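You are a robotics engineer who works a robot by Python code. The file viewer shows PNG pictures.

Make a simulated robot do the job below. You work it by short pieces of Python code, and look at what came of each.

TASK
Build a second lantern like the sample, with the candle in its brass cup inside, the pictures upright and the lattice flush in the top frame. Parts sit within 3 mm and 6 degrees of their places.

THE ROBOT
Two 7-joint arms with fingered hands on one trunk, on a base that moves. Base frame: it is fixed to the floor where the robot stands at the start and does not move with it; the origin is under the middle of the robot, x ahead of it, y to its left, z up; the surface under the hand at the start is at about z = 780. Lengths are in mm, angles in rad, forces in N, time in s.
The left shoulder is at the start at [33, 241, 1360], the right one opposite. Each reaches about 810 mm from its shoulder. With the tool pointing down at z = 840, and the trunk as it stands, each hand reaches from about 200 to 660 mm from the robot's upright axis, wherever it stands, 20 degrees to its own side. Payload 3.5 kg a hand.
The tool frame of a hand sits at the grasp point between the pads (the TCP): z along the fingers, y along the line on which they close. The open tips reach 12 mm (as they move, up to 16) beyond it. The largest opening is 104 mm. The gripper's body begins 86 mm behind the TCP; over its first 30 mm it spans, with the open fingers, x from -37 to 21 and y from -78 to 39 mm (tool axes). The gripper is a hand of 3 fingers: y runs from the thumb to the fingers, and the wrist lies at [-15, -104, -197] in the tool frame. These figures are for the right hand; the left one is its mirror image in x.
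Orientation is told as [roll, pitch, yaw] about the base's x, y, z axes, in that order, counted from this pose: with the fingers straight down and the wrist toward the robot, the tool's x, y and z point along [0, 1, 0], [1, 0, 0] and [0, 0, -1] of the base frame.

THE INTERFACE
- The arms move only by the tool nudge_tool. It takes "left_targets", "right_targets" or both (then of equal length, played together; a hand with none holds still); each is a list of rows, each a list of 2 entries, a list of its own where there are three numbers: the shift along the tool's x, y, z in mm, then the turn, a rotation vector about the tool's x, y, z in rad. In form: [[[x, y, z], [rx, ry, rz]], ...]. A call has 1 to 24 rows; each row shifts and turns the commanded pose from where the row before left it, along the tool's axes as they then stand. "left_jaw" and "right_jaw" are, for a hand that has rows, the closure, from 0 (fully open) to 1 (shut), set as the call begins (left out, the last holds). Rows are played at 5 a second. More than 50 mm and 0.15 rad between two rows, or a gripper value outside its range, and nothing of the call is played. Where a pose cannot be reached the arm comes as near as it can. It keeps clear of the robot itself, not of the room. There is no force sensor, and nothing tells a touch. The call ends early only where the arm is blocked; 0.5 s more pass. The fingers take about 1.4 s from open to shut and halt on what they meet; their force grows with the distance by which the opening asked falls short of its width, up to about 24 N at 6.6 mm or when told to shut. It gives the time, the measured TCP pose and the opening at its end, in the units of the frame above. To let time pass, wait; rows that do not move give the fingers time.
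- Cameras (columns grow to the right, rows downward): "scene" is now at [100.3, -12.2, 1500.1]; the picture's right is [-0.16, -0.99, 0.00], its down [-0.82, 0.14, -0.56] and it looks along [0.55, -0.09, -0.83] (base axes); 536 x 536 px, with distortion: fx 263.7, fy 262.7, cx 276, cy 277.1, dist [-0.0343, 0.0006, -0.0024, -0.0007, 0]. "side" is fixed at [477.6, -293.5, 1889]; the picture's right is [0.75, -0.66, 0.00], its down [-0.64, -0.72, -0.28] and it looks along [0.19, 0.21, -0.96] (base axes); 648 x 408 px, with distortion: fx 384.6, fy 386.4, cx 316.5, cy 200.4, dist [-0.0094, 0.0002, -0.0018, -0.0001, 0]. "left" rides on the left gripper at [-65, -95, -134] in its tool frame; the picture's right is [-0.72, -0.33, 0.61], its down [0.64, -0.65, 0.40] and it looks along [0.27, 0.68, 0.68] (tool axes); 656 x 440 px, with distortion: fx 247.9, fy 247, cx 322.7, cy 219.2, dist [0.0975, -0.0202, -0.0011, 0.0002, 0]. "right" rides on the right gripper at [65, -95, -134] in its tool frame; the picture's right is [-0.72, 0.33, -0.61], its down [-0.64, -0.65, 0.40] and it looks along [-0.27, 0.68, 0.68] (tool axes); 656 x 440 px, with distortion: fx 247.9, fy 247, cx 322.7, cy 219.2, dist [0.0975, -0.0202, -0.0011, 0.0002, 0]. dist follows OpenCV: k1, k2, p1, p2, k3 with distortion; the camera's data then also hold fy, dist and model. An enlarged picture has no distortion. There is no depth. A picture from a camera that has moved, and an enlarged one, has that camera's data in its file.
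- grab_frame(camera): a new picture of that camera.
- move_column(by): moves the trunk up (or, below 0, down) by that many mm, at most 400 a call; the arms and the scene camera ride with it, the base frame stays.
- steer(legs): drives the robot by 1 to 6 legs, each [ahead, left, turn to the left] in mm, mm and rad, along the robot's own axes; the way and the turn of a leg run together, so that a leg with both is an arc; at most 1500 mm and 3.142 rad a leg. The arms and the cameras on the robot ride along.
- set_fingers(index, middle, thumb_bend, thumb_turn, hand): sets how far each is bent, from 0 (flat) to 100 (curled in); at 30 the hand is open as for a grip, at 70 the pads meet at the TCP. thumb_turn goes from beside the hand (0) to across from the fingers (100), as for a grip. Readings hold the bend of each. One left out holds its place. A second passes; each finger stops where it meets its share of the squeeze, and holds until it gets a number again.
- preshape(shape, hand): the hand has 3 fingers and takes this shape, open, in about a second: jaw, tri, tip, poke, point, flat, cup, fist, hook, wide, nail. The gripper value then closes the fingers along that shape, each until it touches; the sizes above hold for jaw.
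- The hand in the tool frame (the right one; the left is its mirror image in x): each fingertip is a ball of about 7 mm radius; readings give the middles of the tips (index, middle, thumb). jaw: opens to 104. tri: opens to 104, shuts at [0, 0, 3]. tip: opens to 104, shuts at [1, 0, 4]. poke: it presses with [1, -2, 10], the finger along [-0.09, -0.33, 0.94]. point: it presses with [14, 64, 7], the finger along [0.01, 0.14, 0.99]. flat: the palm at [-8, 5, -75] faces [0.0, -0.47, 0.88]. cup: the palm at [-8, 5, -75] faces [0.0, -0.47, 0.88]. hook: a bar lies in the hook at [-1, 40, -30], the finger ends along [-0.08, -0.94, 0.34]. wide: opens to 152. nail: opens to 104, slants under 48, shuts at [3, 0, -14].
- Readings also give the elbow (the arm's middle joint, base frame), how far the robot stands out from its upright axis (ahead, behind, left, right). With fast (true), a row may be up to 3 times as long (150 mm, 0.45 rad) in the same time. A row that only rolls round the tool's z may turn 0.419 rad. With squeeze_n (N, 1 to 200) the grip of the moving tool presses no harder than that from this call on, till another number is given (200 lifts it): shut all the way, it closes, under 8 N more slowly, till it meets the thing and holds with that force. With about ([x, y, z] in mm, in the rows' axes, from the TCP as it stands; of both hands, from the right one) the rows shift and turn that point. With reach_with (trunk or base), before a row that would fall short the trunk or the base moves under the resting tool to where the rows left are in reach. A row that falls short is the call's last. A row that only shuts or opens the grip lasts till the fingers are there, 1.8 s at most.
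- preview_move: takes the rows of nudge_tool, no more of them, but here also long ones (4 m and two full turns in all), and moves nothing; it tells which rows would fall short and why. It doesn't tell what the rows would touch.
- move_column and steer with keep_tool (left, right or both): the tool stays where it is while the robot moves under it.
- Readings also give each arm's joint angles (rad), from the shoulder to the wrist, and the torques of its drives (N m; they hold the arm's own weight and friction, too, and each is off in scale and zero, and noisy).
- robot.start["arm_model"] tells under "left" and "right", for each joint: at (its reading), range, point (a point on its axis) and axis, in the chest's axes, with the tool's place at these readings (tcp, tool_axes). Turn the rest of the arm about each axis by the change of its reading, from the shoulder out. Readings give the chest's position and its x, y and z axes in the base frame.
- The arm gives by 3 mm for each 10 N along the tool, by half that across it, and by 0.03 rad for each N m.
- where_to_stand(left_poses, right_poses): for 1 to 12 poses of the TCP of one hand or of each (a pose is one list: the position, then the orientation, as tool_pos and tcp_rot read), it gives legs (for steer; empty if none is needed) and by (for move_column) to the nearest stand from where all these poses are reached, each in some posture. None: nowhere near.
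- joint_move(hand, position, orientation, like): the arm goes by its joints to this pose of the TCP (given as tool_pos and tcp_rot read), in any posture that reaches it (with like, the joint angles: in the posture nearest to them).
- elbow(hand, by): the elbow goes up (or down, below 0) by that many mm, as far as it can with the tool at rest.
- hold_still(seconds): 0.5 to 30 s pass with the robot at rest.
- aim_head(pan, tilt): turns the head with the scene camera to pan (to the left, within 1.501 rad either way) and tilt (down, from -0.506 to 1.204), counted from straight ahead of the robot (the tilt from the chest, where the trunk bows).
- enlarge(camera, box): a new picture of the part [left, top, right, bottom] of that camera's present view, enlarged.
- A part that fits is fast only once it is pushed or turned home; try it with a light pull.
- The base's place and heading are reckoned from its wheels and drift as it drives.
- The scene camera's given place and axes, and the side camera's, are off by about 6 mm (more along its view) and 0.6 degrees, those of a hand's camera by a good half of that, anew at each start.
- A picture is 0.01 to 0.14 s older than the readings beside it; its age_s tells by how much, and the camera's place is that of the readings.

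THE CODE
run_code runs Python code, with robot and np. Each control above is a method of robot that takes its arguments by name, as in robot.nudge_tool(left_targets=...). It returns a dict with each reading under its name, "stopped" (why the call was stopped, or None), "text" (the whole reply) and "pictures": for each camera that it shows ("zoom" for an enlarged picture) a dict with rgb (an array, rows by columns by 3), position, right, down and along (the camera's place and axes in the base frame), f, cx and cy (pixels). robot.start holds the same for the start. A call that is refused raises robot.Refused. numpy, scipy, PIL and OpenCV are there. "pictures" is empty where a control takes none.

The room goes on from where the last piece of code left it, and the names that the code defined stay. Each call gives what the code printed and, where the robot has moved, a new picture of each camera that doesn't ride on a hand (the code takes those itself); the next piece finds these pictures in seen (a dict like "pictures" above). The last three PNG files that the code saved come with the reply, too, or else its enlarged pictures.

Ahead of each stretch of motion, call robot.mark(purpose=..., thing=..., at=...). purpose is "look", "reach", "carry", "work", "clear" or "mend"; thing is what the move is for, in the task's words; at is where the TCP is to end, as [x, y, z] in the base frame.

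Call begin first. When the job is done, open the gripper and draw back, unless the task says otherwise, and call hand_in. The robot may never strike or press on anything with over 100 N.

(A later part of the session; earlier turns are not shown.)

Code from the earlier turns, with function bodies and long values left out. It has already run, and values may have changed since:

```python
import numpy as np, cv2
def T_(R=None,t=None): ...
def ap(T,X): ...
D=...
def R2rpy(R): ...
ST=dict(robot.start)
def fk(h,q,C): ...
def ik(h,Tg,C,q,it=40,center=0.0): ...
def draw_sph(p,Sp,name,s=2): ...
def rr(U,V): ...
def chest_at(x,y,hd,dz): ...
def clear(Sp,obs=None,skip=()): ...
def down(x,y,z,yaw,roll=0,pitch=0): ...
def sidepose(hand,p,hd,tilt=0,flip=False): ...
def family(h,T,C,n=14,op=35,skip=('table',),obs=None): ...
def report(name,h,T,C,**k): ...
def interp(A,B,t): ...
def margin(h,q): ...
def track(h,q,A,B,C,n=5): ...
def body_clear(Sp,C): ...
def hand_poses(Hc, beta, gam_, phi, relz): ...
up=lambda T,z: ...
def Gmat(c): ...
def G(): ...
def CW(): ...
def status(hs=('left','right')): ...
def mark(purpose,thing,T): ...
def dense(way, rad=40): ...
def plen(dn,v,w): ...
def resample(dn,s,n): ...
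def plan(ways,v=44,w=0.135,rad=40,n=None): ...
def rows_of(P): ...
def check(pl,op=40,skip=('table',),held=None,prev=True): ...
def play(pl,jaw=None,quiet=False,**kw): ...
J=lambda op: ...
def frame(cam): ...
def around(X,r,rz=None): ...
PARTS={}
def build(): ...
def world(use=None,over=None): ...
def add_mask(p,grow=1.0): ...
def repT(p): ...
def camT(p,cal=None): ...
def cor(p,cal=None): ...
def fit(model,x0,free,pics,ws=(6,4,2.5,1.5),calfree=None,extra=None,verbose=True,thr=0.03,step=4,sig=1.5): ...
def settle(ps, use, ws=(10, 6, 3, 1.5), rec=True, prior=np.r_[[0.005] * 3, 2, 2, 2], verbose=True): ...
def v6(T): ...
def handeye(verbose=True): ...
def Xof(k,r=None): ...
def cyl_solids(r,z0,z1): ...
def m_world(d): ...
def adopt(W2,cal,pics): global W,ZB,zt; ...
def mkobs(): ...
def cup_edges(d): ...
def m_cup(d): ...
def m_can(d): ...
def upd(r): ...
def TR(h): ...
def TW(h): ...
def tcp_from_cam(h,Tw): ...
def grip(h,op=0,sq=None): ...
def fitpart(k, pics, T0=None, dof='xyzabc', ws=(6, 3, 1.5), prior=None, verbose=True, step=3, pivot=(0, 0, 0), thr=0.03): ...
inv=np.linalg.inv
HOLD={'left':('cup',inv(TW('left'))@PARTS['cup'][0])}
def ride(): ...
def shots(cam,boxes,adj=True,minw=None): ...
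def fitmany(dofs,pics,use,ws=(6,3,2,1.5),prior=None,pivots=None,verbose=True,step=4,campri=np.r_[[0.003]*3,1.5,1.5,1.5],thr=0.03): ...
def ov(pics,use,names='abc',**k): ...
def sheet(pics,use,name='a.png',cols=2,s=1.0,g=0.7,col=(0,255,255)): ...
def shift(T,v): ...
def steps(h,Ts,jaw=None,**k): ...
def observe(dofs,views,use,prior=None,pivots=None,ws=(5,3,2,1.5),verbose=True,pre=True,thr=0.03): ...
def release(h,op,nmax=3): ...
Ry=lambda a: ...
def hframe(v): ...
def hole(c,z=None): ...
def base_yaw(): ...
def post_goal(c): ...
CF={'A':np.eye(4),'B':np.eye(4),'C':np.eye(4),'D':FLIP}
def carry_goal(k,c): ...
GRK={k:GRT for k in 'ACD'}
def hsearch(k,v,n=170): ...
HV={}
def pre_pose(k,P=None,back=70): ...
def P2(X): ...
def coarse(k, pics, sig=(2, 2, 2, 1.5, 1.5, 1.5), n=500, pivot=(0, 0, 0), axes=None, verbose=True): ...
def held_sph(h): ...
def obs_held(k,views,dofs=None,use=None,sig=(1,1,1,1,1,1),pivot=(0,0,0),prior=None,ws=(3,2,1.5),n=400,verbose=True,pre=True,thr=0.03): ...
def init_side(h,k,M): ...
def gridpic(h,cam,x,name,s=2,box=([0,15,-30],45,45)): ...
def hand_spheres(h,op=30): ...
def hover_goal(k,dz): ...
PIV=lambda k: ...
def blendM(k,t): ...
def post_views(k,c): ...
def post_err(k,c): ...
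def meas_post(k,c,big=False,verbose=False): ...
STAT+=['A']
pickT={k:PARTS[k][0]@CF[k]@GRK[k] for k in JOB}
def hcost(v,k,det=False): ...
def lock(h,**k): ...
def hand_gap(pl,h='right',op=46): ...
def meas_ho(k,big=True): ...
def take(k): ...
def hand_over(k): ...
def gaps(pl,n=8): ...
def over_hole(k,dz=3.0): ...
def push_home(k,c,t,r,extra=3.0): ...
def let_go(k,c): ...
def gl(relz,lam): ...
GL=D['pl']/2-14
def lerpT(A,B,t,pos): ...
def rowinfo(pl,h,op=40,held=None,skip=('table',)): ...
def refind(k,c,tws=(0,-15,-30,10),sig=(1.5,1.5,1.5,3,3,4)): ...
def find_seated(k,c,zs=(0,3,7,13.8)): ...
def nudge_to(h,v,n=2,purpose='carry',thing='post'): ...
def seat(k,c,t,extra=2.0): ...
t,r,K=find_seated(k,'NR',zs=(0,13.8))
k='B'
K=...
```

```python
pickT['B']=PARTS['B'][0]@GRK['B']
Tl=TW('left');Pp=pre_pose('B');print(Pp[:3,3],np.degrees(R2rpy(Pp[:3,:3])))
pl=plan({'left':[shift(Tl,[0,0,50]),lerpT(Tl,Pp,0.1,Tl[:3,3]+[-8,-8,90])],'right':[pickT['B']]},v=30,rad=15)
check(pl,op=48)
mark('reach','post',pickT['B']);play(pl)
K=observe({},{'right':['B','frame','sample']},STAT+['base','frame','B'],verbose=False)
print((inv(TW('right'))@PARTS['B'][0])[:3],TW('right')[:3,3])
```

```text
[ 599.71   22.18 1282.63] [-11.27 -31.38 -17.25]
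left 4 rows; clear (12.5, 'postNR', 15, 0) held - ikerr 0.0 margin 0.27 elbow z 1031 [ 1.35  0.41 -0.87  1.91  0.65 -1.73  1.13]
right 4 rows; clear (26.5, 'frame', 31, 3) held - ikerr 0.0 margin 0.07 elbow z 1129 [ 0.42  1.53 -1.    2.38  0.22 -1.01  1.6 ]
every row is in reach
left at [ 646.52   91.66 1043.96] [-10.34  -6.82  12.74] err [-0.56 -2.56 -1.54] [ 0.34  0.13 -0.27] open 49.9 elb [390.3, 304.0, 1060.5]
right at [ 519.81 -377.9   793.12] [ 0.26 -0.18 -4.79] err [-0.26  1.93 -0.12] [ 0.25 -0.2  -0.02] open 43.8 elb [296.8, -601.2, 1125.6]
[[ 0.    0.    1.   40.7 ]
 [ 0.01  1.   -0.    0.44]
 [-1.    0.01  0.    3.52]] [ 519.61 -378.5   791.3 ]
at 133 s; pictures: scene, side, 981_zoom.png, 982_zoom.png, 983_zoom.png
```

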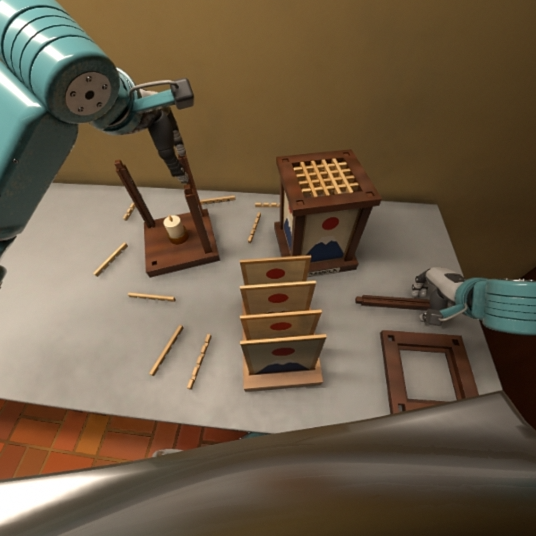

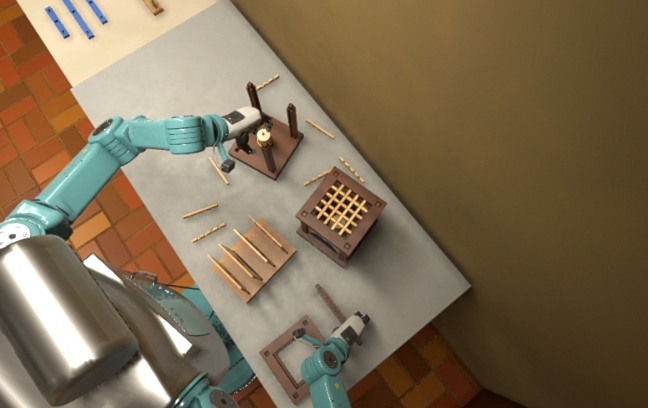

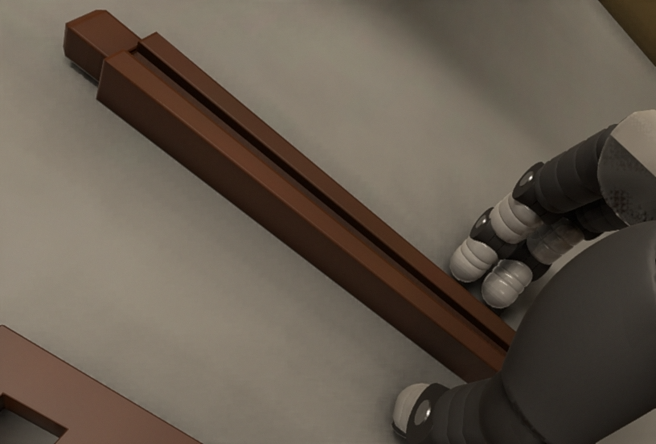

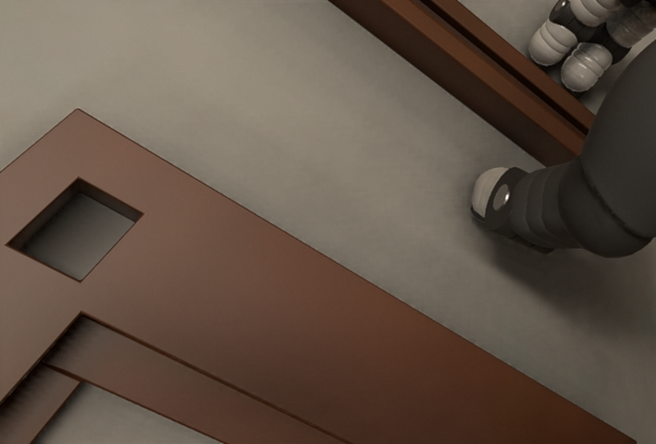

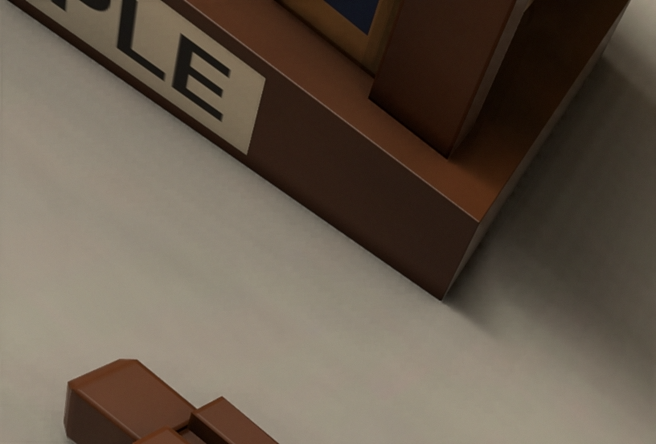

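```python
k='B';M=inv(TW('right'))@PARTS['B'][0]
lock('right',index=68,middle=68,thumb_bend=68)
init_side('right','B',M);print(HOLD['right'][1][:3])
Tr=TW('right');Tl=TW('left');Hr=hframe(HV['B'])@inv(CF['B'])@inv(HOLD['right'][1]);Pp=pre_pose('B')
print('Hr',Hr[:3,3],np.degrees(R2rpy(Hr[:3,:3])))
wr=[shift(Tr,[3,0,30]),lerpT(Tr,Hr,0.1,[590,-385,930]),lerpT(Tr,Hr,0.4,[650,-310,1090]),lerpT(Tr,Hr,0.85,[680,-160,1130]),Hr]
wl=[lerpT(Tl,Pp,0.5,[615,75,1180]),Pp]
pl=plan({'right':wr,'left':wl})
check(pl,op=30,held={'right':held_sph('right')});rowinfo(pl,'right',18,held_sph('right'))
def gap2(pl,opl=46,opr=18):
    g=[]
    for Ta,Tb in zip(pl['right'],pl['left']):
        A=hand_spheres('right',opr)
        if 'right' in HOLD: A=np.r_[A,held_sph('right')]
        B=hand_spheres('left',opl)
        if 'left' in HOLD: B=np.r_[B,held_sph('left')]
        A[:,:3]=ap(Ta,A[:,:3]);B[:,:3]=ap(Tb,B[:,:3]);g.append(round((np.linalg.norm(A[:,None,:3]-B[None,:,:3],axis=2)-A[:,None,3]-B[None,:,3]).min()))
    print('gaps',g)
gap2(pl)
```

```text
right [[5.8, 12.6, 5.2], [-11.2, 12.5, 6.7], [0.7, -15.5, 3.5]] [64.0, 63.0, 66.0, 100.0] 13.2 t 134.1
[[ 0.   -0.    1.   40.7 ]
 [ 0.01  1.    0.   -1.84]
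 [-1.    0.01  0.    3.52]]
Hr [ 679.83  -44.9  1128.27] [ 79.09 -31.65 -17.7 ]
right 17 rows; clear (44.1, 'frame', 32, 0) held (1.7, 'sample', 11, 4) ikerr 0.0 margin 0.08 elbow z 932 [ 0.7   0.45 -0.53  2.14  0.01 -0.65  1.64]
left 17 rows; clear (52.8, 'postNR', 24, 0) held - ikerr 0.0 margin 0.25 elbow z 1066 [ 1.81  0.46 -0.8   1.92  1.06 -1.43  0.88]
every row is in reach
0 [ 524. -377.  813.] m 0.10 [ 0.44  1.56 -0.97  2.42  0.28 -1.03  1.58] (48.3, 'frame', 31) (59.5, 'frame', 0)
1 [ 538. -379.  845.] m 0.08 [ 0.5   1.63 -0.91  2.43  0.41 -0.98  1.54] (78.0, 'frame', 33) (57.4, 'sample', 11)
2 [ 560. -381.  881.] m 0.10 [ 0.56  1.69 -0.84  2.41  0.58 -0.91  1.47] (116.9, 'frame', 33) (37.7, 'sample', 11)
3 [ 581. -382.  916.] m 0.14 [ 0.61  1.73 -0.76  2.37  0.75 -0.85  1.37] (118.6, 'sample', 15) (18.2, 'sample', 11)
4 [ 598. -374.  953.] m 0.17 [ 0.65  1.75 -0.68  2.35  0.89 -0.81  1.3 ] (107.7, 'sample', 15) (1.7, 'sample', 11)
5 [ 612. -357.  989.] m 0.18 [ 0.7   1.74 -0.62  2.33  1.   -0.79  1.27] (91.4, 'sample', 15) (10.9, 'sample', 9)
6 [ 625. -341. 1025.] m 0.21 [ 0.74  1.71 -0.54  2.3   1.09 -0.79  1.24] (83.6, 'sample', 33) (45.6, 'sample', 7)
7 [ 639. -324. 1060.] m 0.24 [ 0.78  1.64 -0.47  2.27  1.17 -0.82  1.21] (86.5, 'sample', 33) (77.4, 'sample', 5)
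8 [ 651. -300. 1089.] m 0.26 [ 0.81  1.54 -0.42  2.25  1.16 -0.83  1.24] (95.9, 'sample', 33) (94.5, 'sample', 3)
9 [ 658. -270. 1101.] m 0.24 [ 0.81  1.46 -0.42  2.27  1.04 -0.78  1.35] (97.4, 'sample', 33) (86.8, 'sample', 1)
10 [ 664. -240. 1109.] m 0.23 [ 0.79  1.36 -0.42  2.29  0.88 -0.74  1.48] (103.2, 'sample', 33) (72.9, 'sample', 0)
11 [ 670. -211. 1117.] m 0.22 [ 0.76  1.23 -0.42  2.29  0.71 -0.71  1.57] (110.6, 'sample', 33) (70.2, 'sample', 0)
12 [ 676. -180. 1124.] m 0.23 [ 0.74  1.08 -0.42  2.28  0.54 -0.7   1.63] (118.1, 'sample', 33) (75.5, 'sample', 0)
13 [ 680. -141. 1129.] m 0.25 [ 0.72  0.87 -0.44  2.26  0.36 -0.7   1.66] (116.5, 'sample', 1) (78.6, 'sample', 0)
14 [ 680.  -99. 1129.] m 0.29 [ 0.72  0.68 -0.48  2.22  0.2  -0.7   1.66] (101.0, 'sample', 1) (77.8, 'sample', 0)
15 [ 680.  -64. 1129.] m 0.34 [ 0.71  0.53 -0.51  2.18  0.07 -0.67  1.65] (88.2, 'sample', 1) (77.0, 'sample', 0)
16 [ 680.  -45. 1128.] m 0.37 [ 0.7   0.45 -0.53  2.14  0.01 -0.65  1.64] (81.4, 'sample', 1) (77.0, 'sample', 0)
gaps [380, 372, 361, 354, 343, 322, 297, 276, 253, 226, 198, 170, 143, 116, 81, 47, 33, 35]
at 134 s; pictures: scene, side
```

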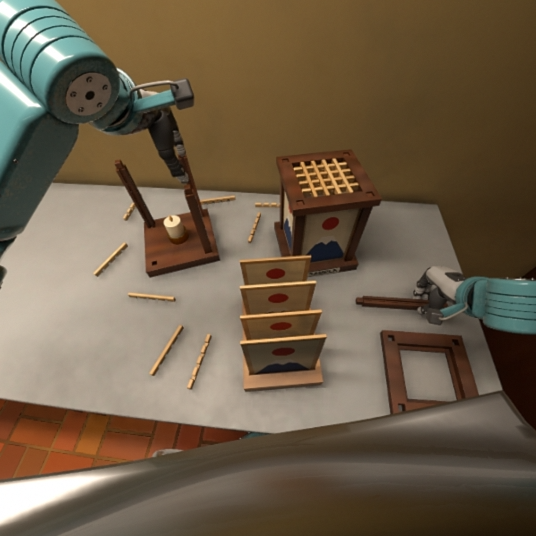

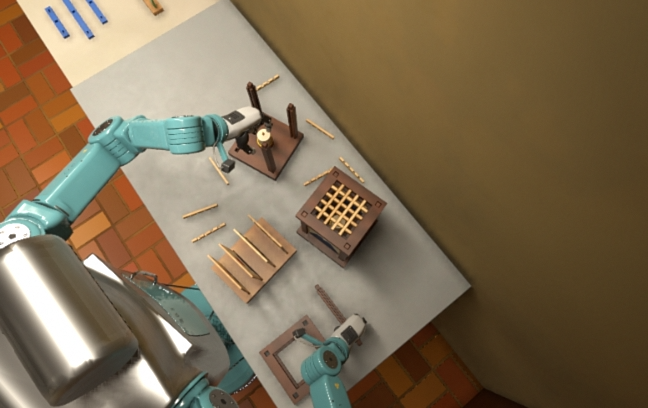

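```python
wr=[shift(Tr,[3,-3,30]),lerpT(Tr,Hr,0.12,[578,-420,930]),lerpT(Tr,Hr,0.42,[645,-335,1090]),lerpT(Tr,Hr,0.85,[680,-160,1130]),Hr]
pl=plan({'right':wr,'left':wl})
check(pl,op=30,held={'right':held_sph('right')});gap2(pl)
C=CW();q=np.array(ST['right_joint angles'])
for T in pl['right'][1:]: q,e=ik('right',T,C,q,it=14,center=0.03)
print(fk('right',q,C)[1][[3,5]])
for e_,c_,q_ in family('right',Hr,C,n=30): print(e_,c_,q_,round(margin('right',q_),2))
```

```text
right 17 rows; clear (44.1, 'frame', 32, 0) held (21.6, 'sample', 11, 4) ikerr 0.0 margin 0.08 elbow z 920 [ 0.66  0.38 -0.46  2.14  0.08 -0.65  1.5 ]
left 17 rows; clear (52.8, 'postNR', 24, 0) held - ikerr 0.0 margin 0.25 elbow z 1066 [ 1.81  0.46 -0.8   1.92  1.06 -1.43  0.88]
every row is in reach
gaps [380, 374, 370, 374, 370, 352, 327, 305, 283, 254, 220, 186, 152, 118, 81, 47, 33, 35]
[[ 390.59 -376.91  920.09]
 [ 524.05 -201.51 1092.6 ]]
[ 347. -270.  887.] (37.3, 'frame', 44) [ 0.52 -0.03 -0.16  2.14  0.4  -0.76  0.81] 0.37
[ 339. -246.  887.] (41.1, 'frame', 44) [ 0.51 -0.12 -0.11  2.14  0.44 -0.8   0.69] 0.29
[ 352. -283.  888.] (38.2, 'frame', 44) [ 0.53  0.02 -0.2   2.14  0.37 -0.74  0.88] 0.37
[ 336. -238.  888.] (41.2, 'P1', 42) [ 0.51 -0.15 -0.09  2.14  0.45 -0.82  0.65] 0.25
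[ 355. -292.  889.] (39.3, 'frame', 44) [ 0.54  0.05 -0.22  2.14  0.35 -0.73  0.93] 0.37
[ 333. -228.  889.] (34.8, 'P1', 42) [ 0.51 -0.18 -0.07  2.14  0.46 -0.83  0.6 ] 0.22
[ 333. -226.  890.] (33.4, 'P1', 42) [ 0.51 -0.19 -0.06  2.14  0.47 -0.84  0.59] 0.21
[ 358. -302.  890.] (40.7, 'frame', 44) [ 0.55  0.09 -0.24  2.14  0.32 -0.72  0.99] 0.37
[ 361. -307.  891.] (41.9, 'frame', 44) [ 0.55  0.11 -0.25  2.14  0.31 -0.71  1.02] 0.37
[ 327. -206.  894.] (19.5, 'P1', 42) [ 0.5  -0.27 -0.02  2.14  0.49 -0.88  0.5 ] 0.14
[ 368. -325.  896.] (46.5, 'frame', 44) [ 0.57  0.18 -0.3   2.14  0.26 -0.69  1.13] 0.37
[ 369. -328.  897.] (47.4, 'frame', 44) [ 0.58  0.19 -0.31  2.14  0.25 -0.69  1.15] 0.37
[ 321. -186.  900.] (6.7, 'P1', 42) [ 0.5  -0.34  0.03  2.14  0.51 -0.91  0.4 ] 0.06
[ 321. -184.  901.] (5.5, 'P1', 42) [ 0.5  -0.35  0.04  2.14  0.51 -0.92  0.4 ] 0.05
[ 374. -339.  901.] (51.3, 'frame', 44) [ 0.59  0.23 -0.34  2.14  0.22 -0.68  1.23] 0.37
[ 374. -339.  901.] (51.4, 'frame', 44) [ 0.59  0.23 -0.34  2.14  0.22 -0.68  1.23] 0.37
[ 320. -180.  902.] (3.1, 'P1', 42) [ 0.5  -0.36  0.05  2.14  0.52 -0.93  0.38] 0.04
[ 319. -177.  903.] (1.3, 'P1', 43) [ 0.5  -0.38  0.05  2.14  0.52 -0.93  0.37] 0.03
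[ 319. -176.  904.] (0.4, 'P1', 43) [ 0.5  -0.38  0.06  2.14  0.52 -0.94  0.36] 0.02
[ 318. -171.  906.] (-2.6, 'P1', 43) [ 0.51 -0.4   0.07  2.14  0.52 -0.95  0.33] 0.0
[ 317. -171.  906.] (-2.6, 'P1', 42) [ 0.51 -0.4   0.07  2.14  0.52 -0.95  0.33] 0.0
[ 318. -171.  906.] (-2.6, 'P1', 42) [ 0.51 -0.4   0.07  2.14  0.52 -0.95  0.33] 0.0
[ 317. -171.  906.] (-2.6, 'P1', 42) [ 0.51 -0.4   0.07  2.14  0.52 -0.95  0.34] 0.0
[ 318. -171.  906.] (-2.6, 'P1', 43) [ 0.51 -0.4   0.07  2.14  0.52 -0.95  0.33] 0.0
[ 383. -360.  910.] (60.5, 'frame', 44) [ 0.62  0.31 -0.4   2.14  0.15 -0.66  1.37] 0.37
[ 385. -364.  913.] (63.0, 'frame', 44) [ 0.63  0.33 -0.42  2.14  0.13 -0.66  1.41] 0.37
[ 415. -423.  960.] (81.4, 'sample', 1) [ 0.8   0.57 -0.67  2.14 -0.13 -0.66  1.91] 0.37
[ 464. -475. 1105.] (81.4, 'sample', 1) [ 1.48  0.85 -1.51  2.14  2.66  0.86 -0.36] 0.2
at 134 s; pictures: scene, side
```

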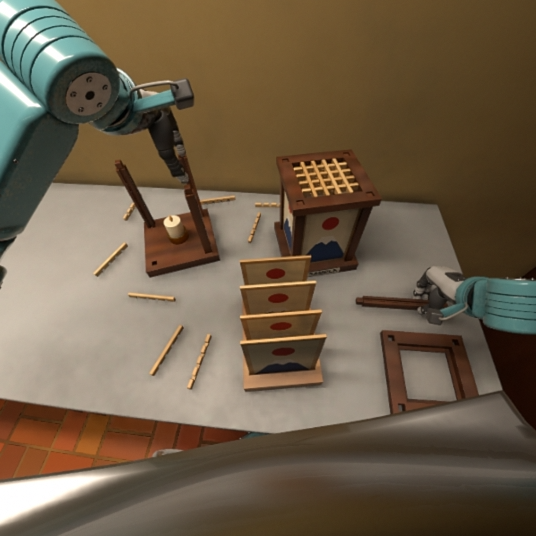

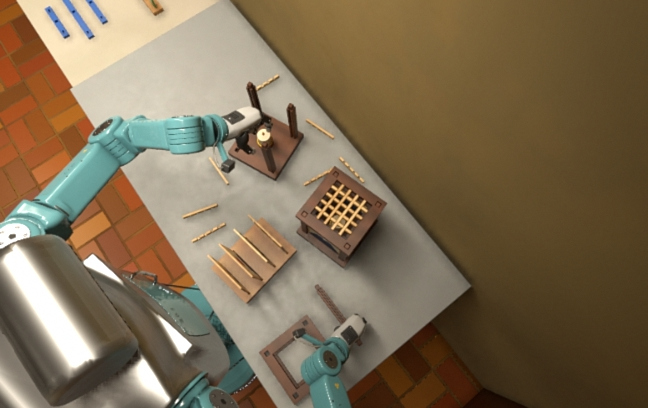

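```python
mark('carry','post',Hr);play(pl,jaw={'left':J(44)})
K=meas_ho('B')
print(ST['right_fingertips'],ST['left_fingertips'])
```

```text
right at [ 679.74  -45.3  1125.52] [ 78.53 -31.24 -17.5 ] err [-0.09 -0.4  -2.75] [-0.33  0.54 -0.09] open 13.2 elb [397.6, -387.4, 926.2]
left at [ 599.5    23.98 1285.18] [-11.42 -31.47 -17.33] err [-0.21  1.8   2.55] [-0.15 -0.05 -0.16] open 44.2 elb [418.8, 290.2, 1159.6]
  coarse B [-1.02 -0.66 -0.18  4.89  5.92  3.13] score 0.222 from 0.126
  coarse B [-2.83  1.92 -1.52  0.95  1.4   1.58] score 0.255 from 0.234
  le:337/383(0.42) le:1065/1097(0.18) ri:562/591(0.48) ri:152/276(0.15) si:1461/1512(0.35)
  B.x=1.80(0.11)  B.y=-0.55(0.07)  B.z=-1.11(0.18)  B.a=-0.91(0.09)  B.b=0.16(0.05)  B.c=1.73(0.13)
   left adj [-0.04 -0.03 -0.15] [ 0.12  0.22 -0.72] sd 0.20
   right adj [ 0.01 -0.02  0.07] [ 1.14 -0.1   1.24] sd 0.33
in left tool
 [[ -0.98   0.11  -0.14 -11.2 ]
 [  0.13   0.99  -0.09  -9.9 ]
 [  0.12  -0.11  -0.99  85.87]]
[[5.9, 13.2, 4.5], [-10.1, 14.0, 10.1], [-2.6, -14.3, 3.7]] [[0.1, 29.1, 4.5], [8.8, -4.3, -47.1], [0.0, -30.6, 2.6]]
at 138 s; pictures: scene, side, a.png
```

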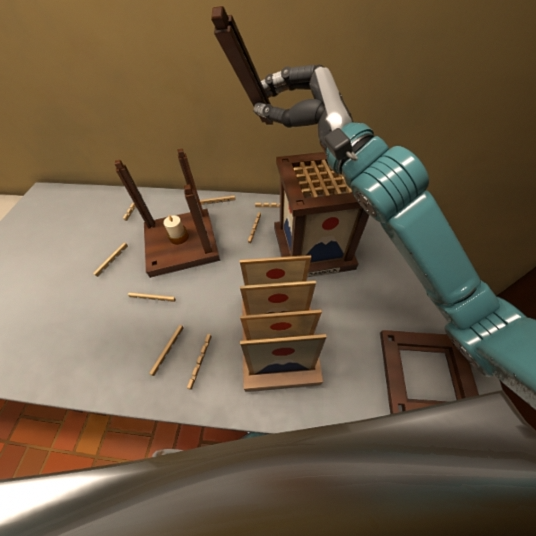

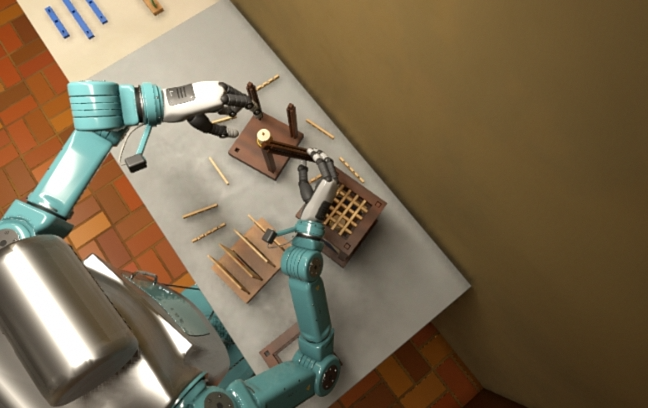

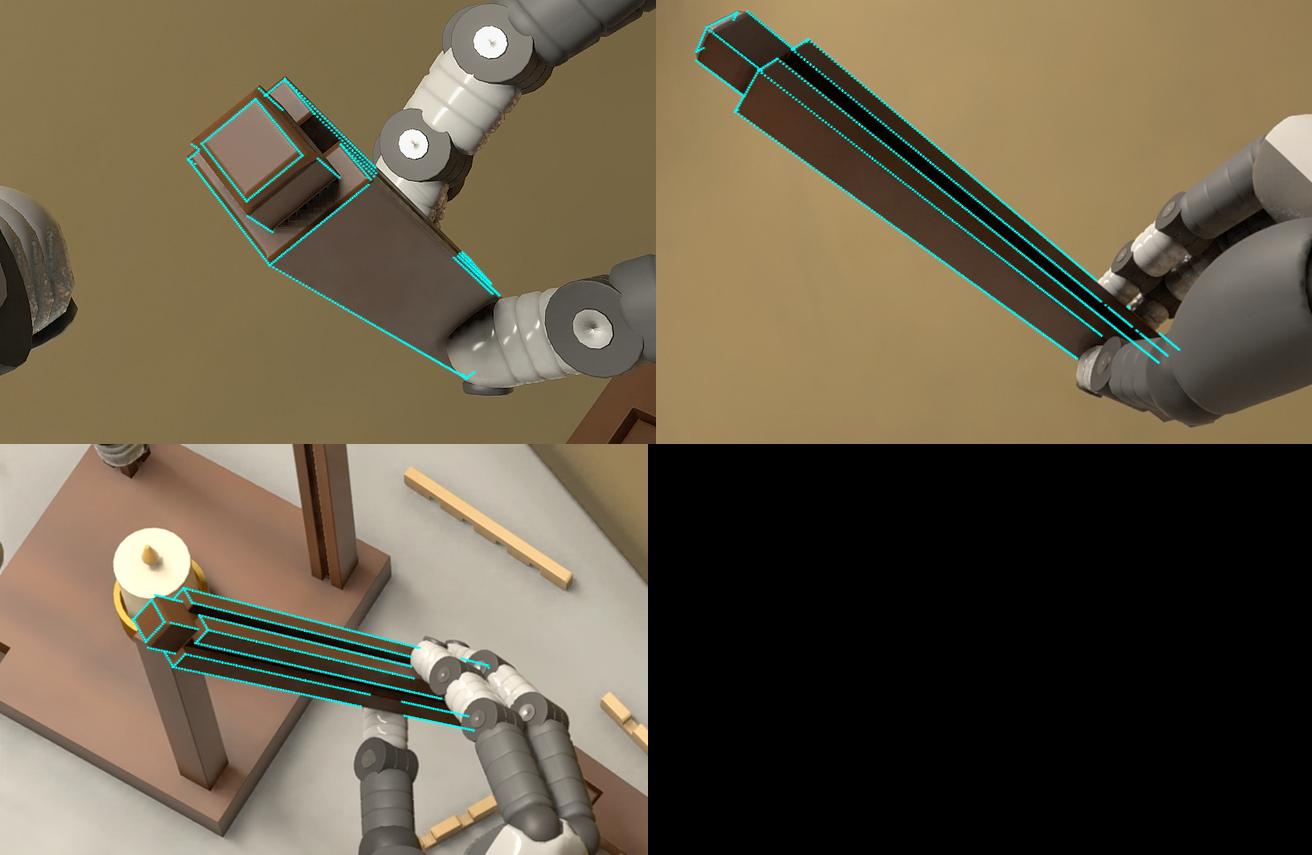

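```python
K=take('B')
print(ST['left_fingertips'],ST['right_fingertips'])
```

```text
left at [ 622.72  -11.91 1211.7 ] [ -9.08 -36.22  -7.99] err [ 1.97 -1.43 -2.09] [ 0.19 -0.28 -0.02] open 44.2 elb [424.9, 268.1, 1121.4]
  coarse B [ 2.24 -1.56 -0.23  0.28  0.97 -1.66] score 0.271 from 0.226
  le:462/568(0.35) le:792/807(0.25) ri:540/568(0.27) ri:159/275(0.28) si:1118/1352(0.37)
  B.x=-0.69(0.14)  B.y=-0.19(0.08)  B.z=0.24(0.23)  B.a=-0.76(0.08)  B.b=0.68(0.06)  B.c=0.85(0.11)
   left adj [-0.01  0.01 -0.03] [ 0.09 -0.08  0.96] sd 0.21
   right adj [-0.01 -0.12  0.06] [ 0.4  -1.03 -0.61] sd 0.36
in left tool
 [[-1.   -0.   -0.01 -2.85]
 [-0.    1.    0.   -3.53]
 [ 0.01  0.   -1.   -0.21]]
[[0.1, 29.1, 4.5], [8.8, -4.3, -47.1], [0.0, -30.6, 2.6]] [[5.9, 13.2, 4.5], [-10.1, 14.0, 10.1], [-2.6, -14.3, 3.7]]
at 140 s; pictures: scene, side, a.png
```

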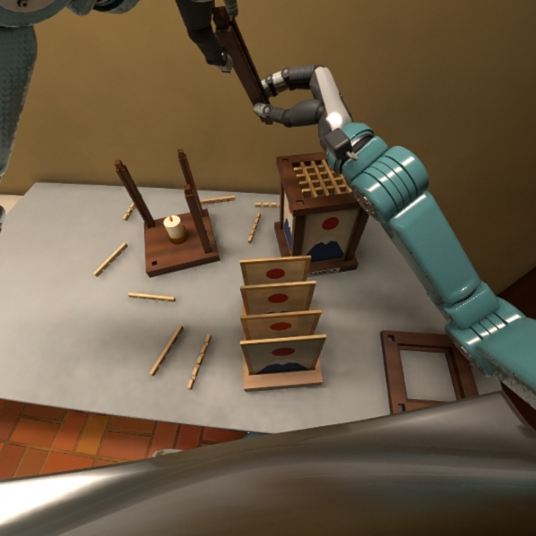

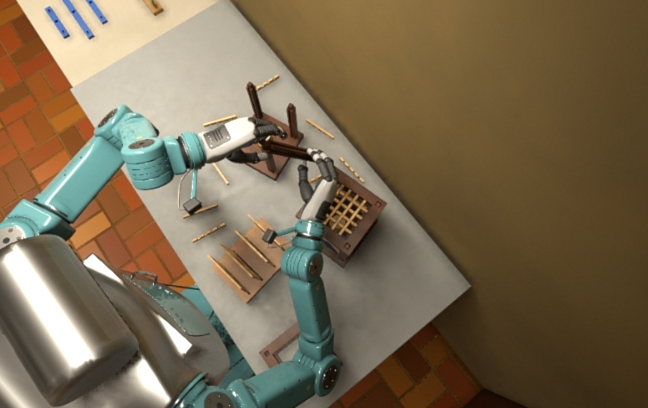

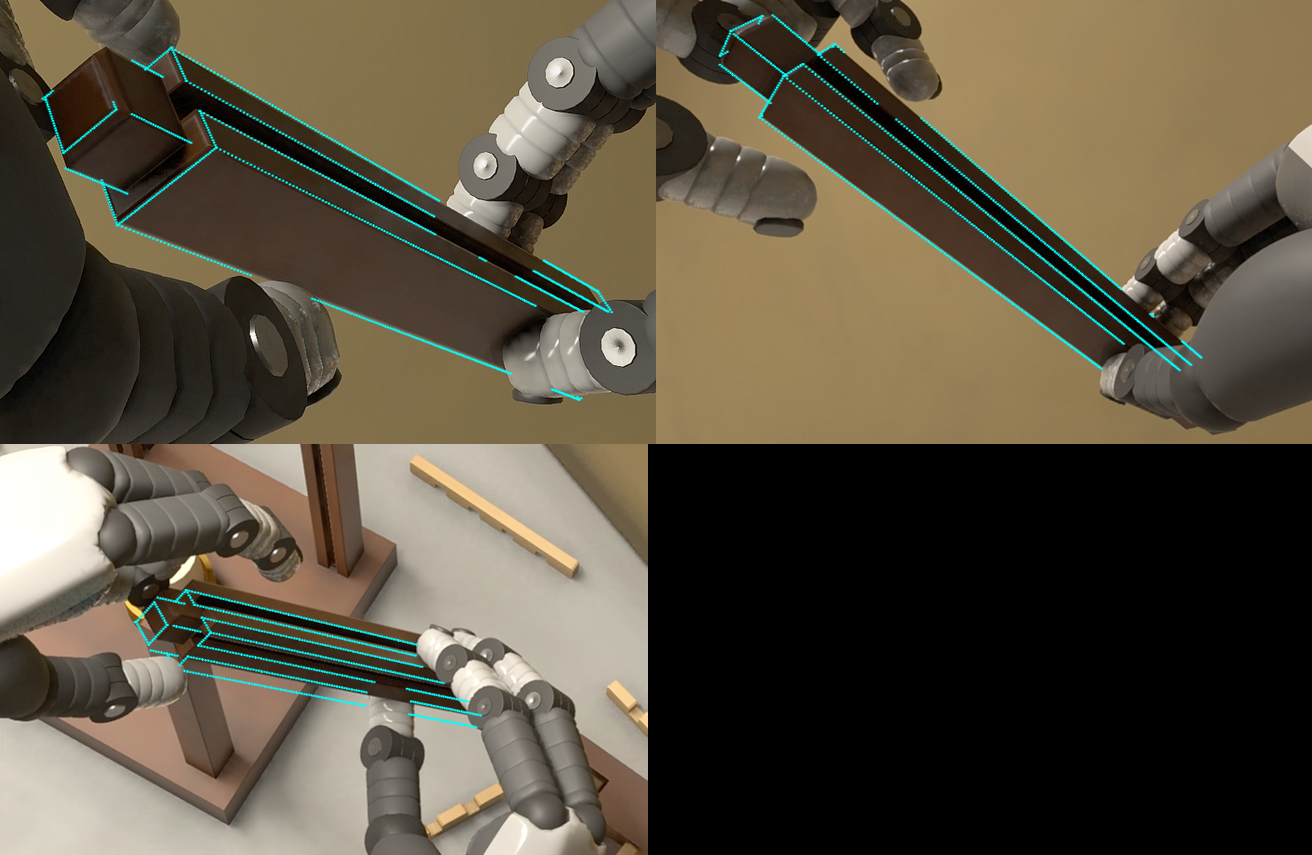

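```python
Kl=[p for p in K if p['cam']=='left'];P0=PARTS['B'][0].copy()
fitmany({'B':'xyzabc'},Kl,STAT+['base'],ws=(5,3,2,1.5),prior={'B':4},pivots={'B':(0,0,GL)},campri=np.r_[[0.002]*3,1,1,1])
print((inv(TW('left'))@PARTS[k][0]@CF[k]@T_(t=[0,0,GL]))[:3], PARTS['B'][0][:3,3]-P0[:3,3])
fitmany({'B':'xyzabc'},K,STAT+['base'],ws=(5,3,2,1.5),prior={'B':4},pivots={'B':(0,0,GL)},campri=np.r_[[0.002]*3,1,1,1])
print((inv(TW('left'))@PARTS[k][0]@CF[k]@T_(t=[0,0,GL]))[:3], PARTS['B'][0][:3,3]-P0[:3,3])
sheet([[p for p in K if p['cam']==c][0] for c in ('left','right','side')],[k])
```

```text
le:544/560(0.15) le:789/798(0.19)
  B.x=1.44(0.35)  B.y=0.79(0.22)  B.z=0.95(0.42)  B.a=-0.51(0.09)  B.b=-0.31(0.10)  B.c=1.03(0.11)
   left adj [-0.02  0.08 -0.06] [-0.99 -0.61  0.57] sd 0.45
[[-1.    0.01 -0.01 -2.07]
 [ 0.01  1.   -0.01 -2.23]
 [ 0.01 -0.01 -1.    0.65]] [2.04 1.   1.31]
  le:512/559(0.32) le:786/797(0.18) ri:542/571(0.38) ri:258/279(0.10) si:1302/1355(0.36)
  B.x=2.20(0.09)  B.y=0.50(0.09)  B.z=-0.21(0.20)  B.a=-0.18(0.07)  B.b=0.47(0.04)  B.c=-0.11(0.10)
   left adj [-0.03  0.14 -0.09] [-1.88 -0.94  0.34] sd 0.20
   right adj [ 0.03  0.05 -0.01] [ 1.69 -0.6   0.37] sd 0.32
[[-1.    0.02 -0.01 -1.28]
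 [ 0.02  1.    0.   -0.9 ]
 [ 0.01  0.   -1.    2.62]] [3.74 1.23 0.83]
at 140 s; pictures: a.png
```

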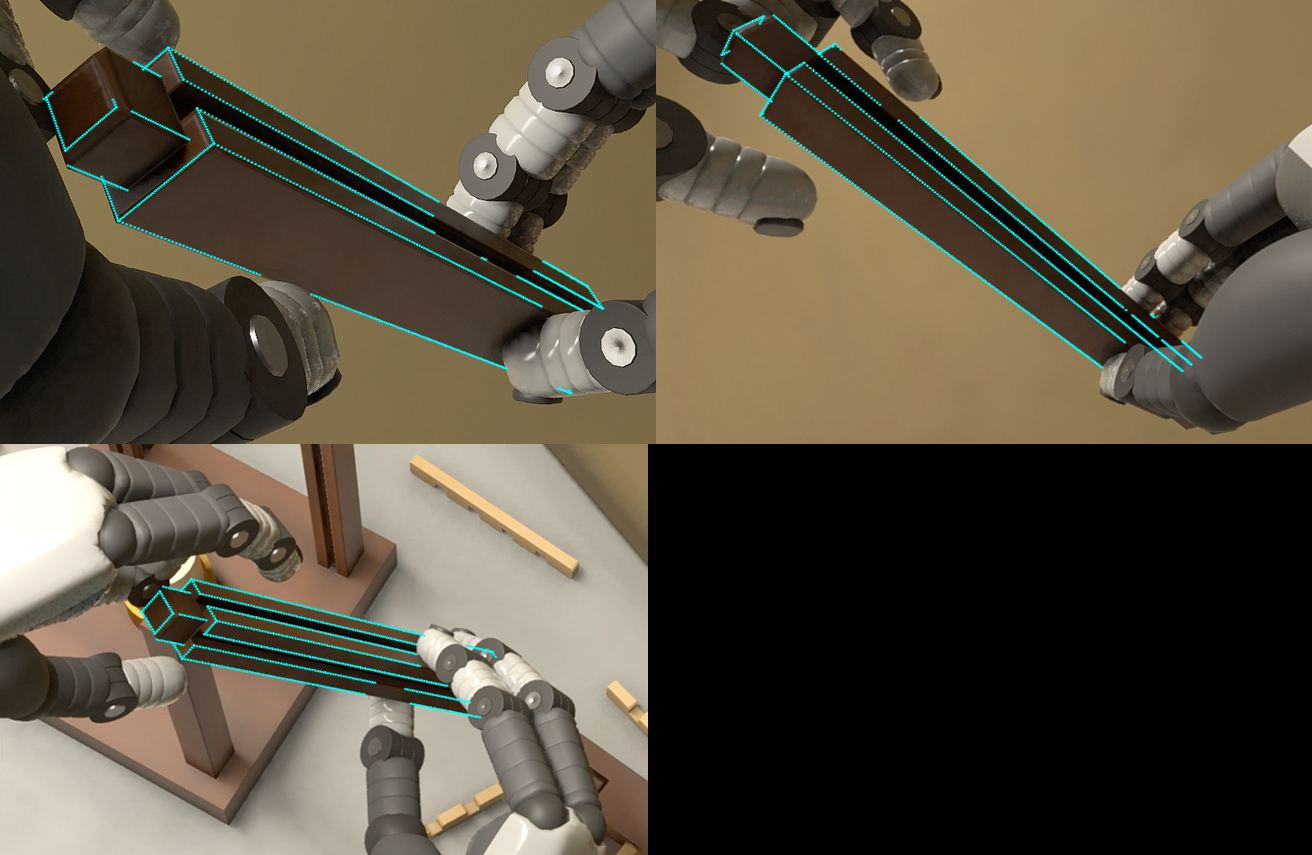

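```python
mark('reach','post',TW('left'))
grip('left',5,sq=6)
if ST['left_opening']>17: grip('left',5,sq=6)
K=meas_ho('B',False)
```

```text
left opening 14.0 tips [[-0.9, 11.7, 3.6], [9.2, -4.2, -51.8], [-0.2, -14.4, 2.0]] bend [66.0, 96.0, 64.0, 100.0] t 141.1
  coarse B [ 0.9   0.43 -0.19 -0.44  0.41 -1.92] score 0.275 from 0.218
  le:438/452(0.53) le:785/799(0.19) ri:457/487(0.27) ri:149/275(0.17) si:1229/1285(0.37)
  B.x=0.36(0.11)  B.y=-0.61(0.07)  B.z=-0.08(0.20)  B.a=0.17(0.09)  B.b=0.25(0.05)  B.c=-0.53(0.12)
   left adj [ 0.03  0.09 -0.1 ] [-1.43 -0.54  0.25] sd 0.21
   right adj [-0.09  0.    0.14] [ 1.33 -1.03  0.75] sd 0.35
in left tool
 [[-1.   -0.03 -0.01 -2.03]
 [-0.03  1.    0.02  0.96]
 [ 0.01  0.02 -1.    1.89]]
at 141 s; pictures: scene, side, a.png
```

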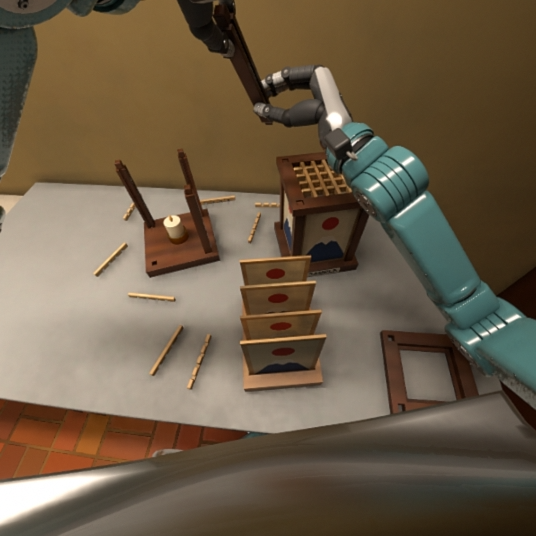

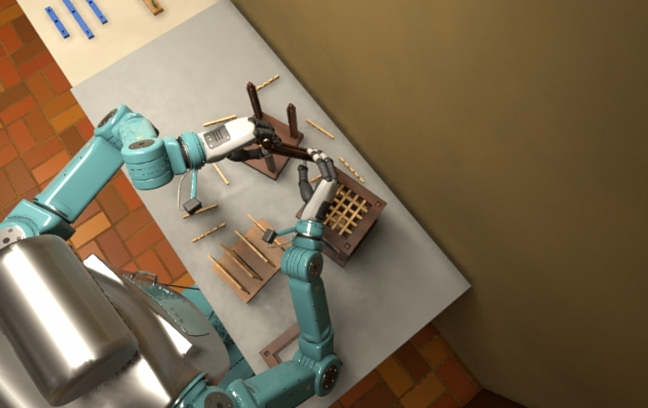

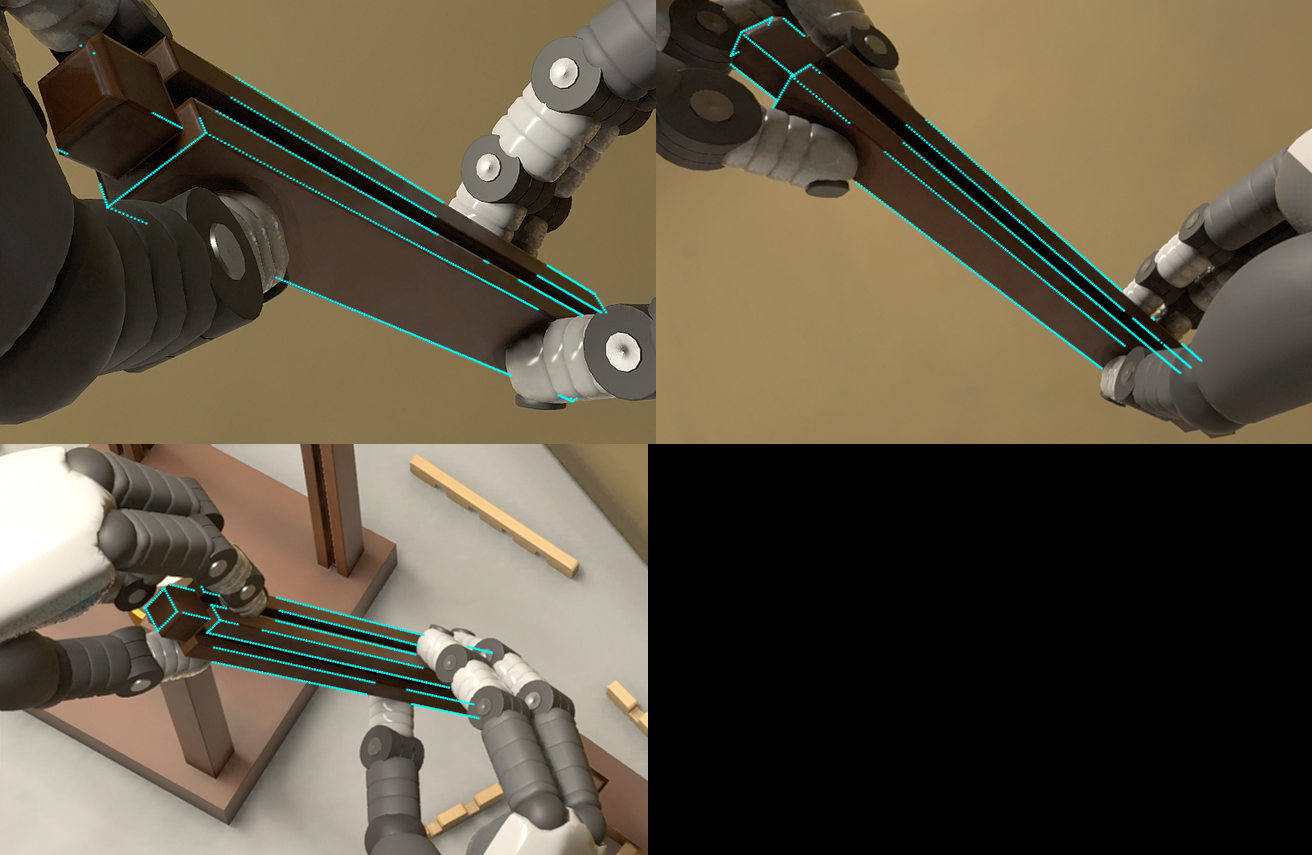

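```python
upd(robot.hold_still(seconds=0.5));print(ST['left_opening'],ST['left_fingertips'])
if ST['left_opening']<15:
    K=hand_over('B');status()
```

```text
11.3 [[-0.9, 11.7, 3.6], [9.7, -2.9, -57.2], [0.0, -13.3, 2.9]]
right opening 50.3 tries 1 t 143.4
  coarse B [ 0.77 -2.14 -0.44 -0.75 -1.12 -2.2 ] score 0.285 from 0.222
  coarse B [ 0.51 -0.47  2.17  0.08  0.22  1.36] score 0.299 from 0.292
  le:522/662(0.35) le:880/896(0.25) ri:523/555(0.24) ri:156/275(0.23) si:1188/1427(0.41)
  B.x=-0.28(0.15)  B.y=-0.14(0.11)  B.z=0.39(0.25)  B.a=-0.69(0.08)  B.b=0.28(0.05)  B.c=1.06(0.11)
   left adj [ 0.03  0.01 -0.04] [-0.09 -0.15  0.71] sd 0.22
   right adj [ 0.02 -0.05 -0.02] [ 0.52 -0.63 -0.19] sd 0.39
in left tool
 [[-1.   -0.02  0.   -3.67]
 [-0.02  1.    0.03 -1.69]
 [-0.    0.03 -1.   -2.37]]
[[-0.9, 11.7, 3.6], [9.1, -2.2, -58.2], [0.0, -13.3, 2.9]]
left [ 622.29  -12.13 1212.42] [ -9.09 -36.15  -7.9 ] open 11.3 q [ 1.55  0.24 -0.81  2.06  0.53 -1.62  0.97] elb [421.3, 270.2, 1120.3]
right [ 680.4   -45.05 1125.45] [ 78.61 -31.3  -17.39] open 50.3 q [ 0.68  0.41 -0.5   2.14  0.05 -0.66  1.57] elb [397.6, -387.4, 926.2]
at 143 s; pictures: scene, side, a.png
```

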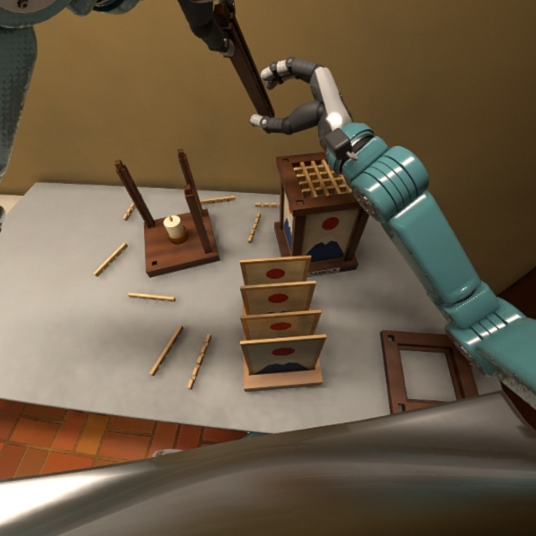

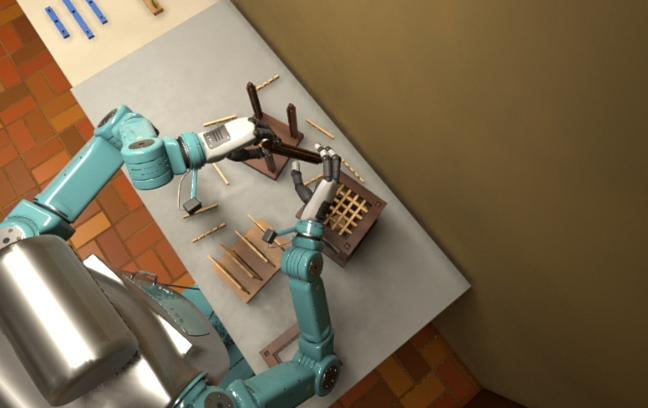

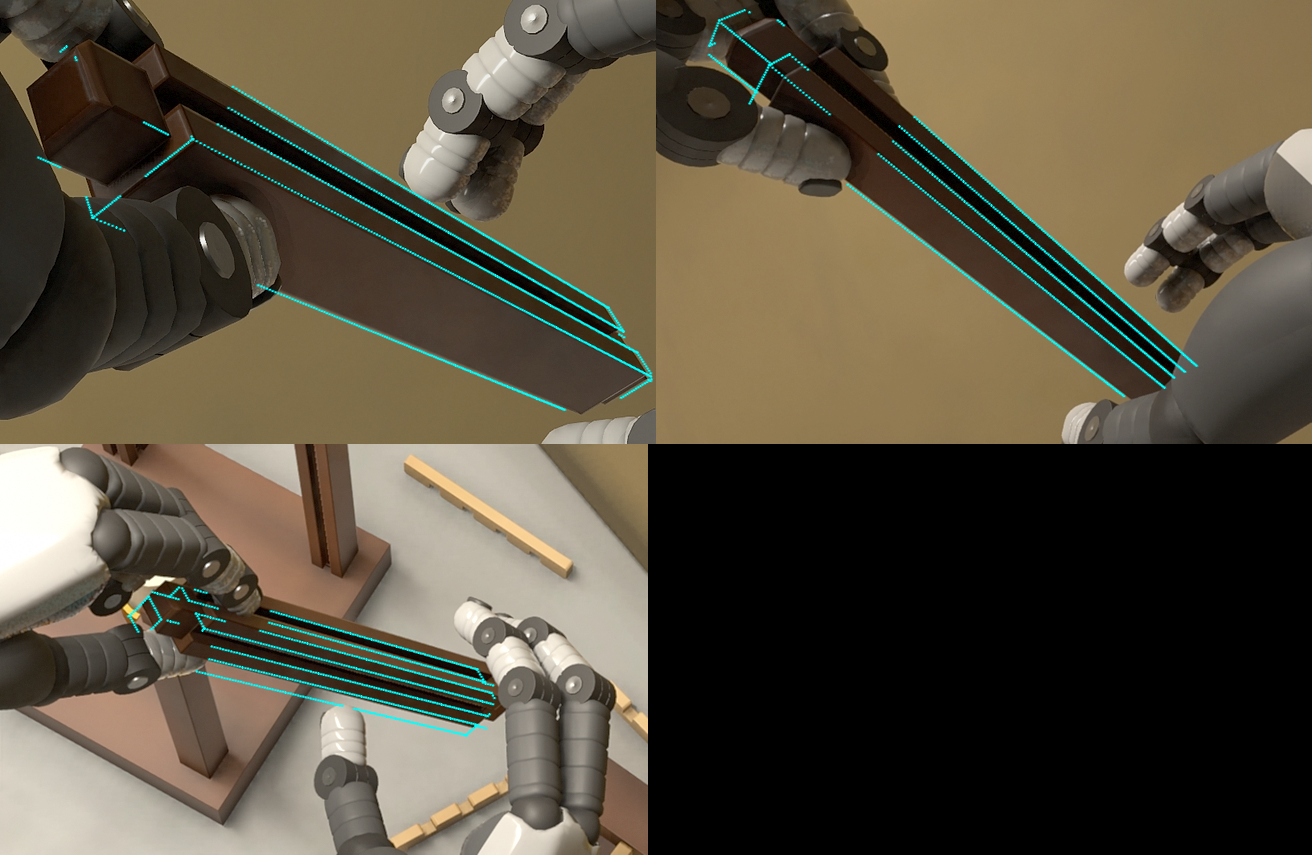

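```python
M=HOLD['left'][1].copy();M[:3,3]+=np.array([-1.5,1.5,2.5])-ap(M,[0,0,GL]);PARTS['B'][0]=TW('left')@M
fitmany({'B':'xyzabc'},K,STAT+['base'],ws=(5,3,2,1.5),prior={'B':4},pivots={'B':(0,0,GL)},campri=np.r_[[0.002]*3,1,1,1])
print((inv(TW('left'))@PARTS[k][0]@CF[k]@T_(t=[0,0,GL]))[:3])
sheet([[p for p in K if p['cam']==c][0] for c in ('left','right','side')],[k])
Tl=TW('left');Tr=TW('right')
Th=hover_goal(k,D['tl']+9)@inv(HOLD['left'][1]);print(Th[:3,3],np.degrees(R2rpy(Th[:3,:3])))
Rw=down(640,-300,1085,0,35,-15)
wl=[shift(Tl,[-6,12,14]),lerpT(Tl,Th,0.35,[590,95,1200]),lerpT(Tl,Th,0.85,[605,205,1075]),shift(Th,[0,0,25]),Th]
wr=[Tr@T_(t=[0,-4,-55]),lerpT(Tr,Rw,0.5,[655,-200,1115]),Rw]
pl=plan({'left':wl,'right':wr})
check(pl,op=40,held={'left':held_sph('left')});gap2(pl,18,50);rowinfo(pl,'left',18,held_sph('left'))
```

```text
le:638/659(0.29) le:884/898(0.19) ri:510/536(0.24) ri:259/279(0.13) si:1374/1404(0.35)
  B.x=-0.29(0.10)  B.y=0.26(0.10)  B.z=1.22(0.22)  B.a=-0.22(0.07)  B.b=0.31(0.04)  B.c=-0.02(0.10)
   left adj [ 0.03  0.1  -0.08] [-1.35 -0.58  0.39] sd 0.21
   right adj [-0.07  0.03 -0.04] [ 1.37 -1.52 -0.19] sd 0.34
[[-1.   -0.01  0.   -1.8 ]
 [-0.01  1.    0.03  1.6 ]
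 [-0.    0.03 -1.    2.29]]
[616.26 225.1  985.08] [ 0.26 -1.95 18.79]
left 10 rows; clear (72.1, 'postFL', 19, 9) held (-1.3, 'base', 0, 9) ikerr 0.0 margin 0.17 elbow z 1084 [ 1.35  0.76 -1.01  1.96  0.76 -1.67  1.1 ]
right 10 rows; clear (78.1, 'frame', 44, 0) held - ikerr 0.0 margin 0.17 elbow z 928 [ 0.55  1.74 -0.3   2.23  1.35 -0.51  1.14]
every row is in reach
gaps [11, 21, 72, 150, 223, 283, 316, 351, 373, 393, 403]
0 [ 616.    3. 1223.] m 0.36 [ 1.57  0.28 -0.79  2.08  0.59 -1.64  0.97] (231.7, 'sample', 33) (85.1, 'sample', 0)
1 [ 606.   38. 1216.] m 0.28 [ 1.59  0.35 -0.75  2.11  0.67 -1.73  0.99] (223.8, 'postNR', 33) (96.0, 'sample', 0)
2 [ 596.   78. 1203.] m 0.20 [ 1.59  0.43 -0.73  2.13  0.77 -1.81  1.02] (209.5, 'postNR', 33) (60.5, 'postNR', 0)
3 [ 593.  113. 1178.] m 0.17 [ 1.57  0.52 -0.74  2.13  0.83 -1.84  1.04] (186.5, 'postNR', 33) (17.3, 'postNR', 0)
4 [ 596.  143. 1146.] m 0.18 [ 1.53  0.59 -0.77  2.12  0.85 -1.83  1.05] (158.7, 'postNR', 15) (8.5, 'postNR', 0)
5 [ 600.  171. 1113.] m 0.19 [ 1.5   0.66 -0.81  2.09  0.86 -1.81  1.05] (135.3, 'postNR', 15) (42.8, 'postNR', 0)
6 [ 605.  198. 1079.] m 0.22 [ 1.46  0.71 -0.86  2.05  0.85 -1.79  1.05] (121.1, 'postNR', 15) (50.9, 'candle', 0)
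7 [ 611.  216. 1040.] m 0.25 [ 1.42  0.74 -0.92  2.    0.83 -1.75  1.06] (110.6, 'postNR', 15) (48.3, 'candle', 0)
8 [ 616.  225. 1005.] m 0.30 [ 1.38  0.75 -0.98  1.96  0.79 -1.71  1.08] (86.2, 'postFL', 19) (18.2, 'base', 0)
9 [616. 225. 985.] m 0.34 [ 1.35  0.76 -1.01  1.96  0.76 -1.67  1.1 ] (77.5, 'postFL', 19) (-1.3, 'base', 0)
at 143 s; pictures: scene, side, a.png
```

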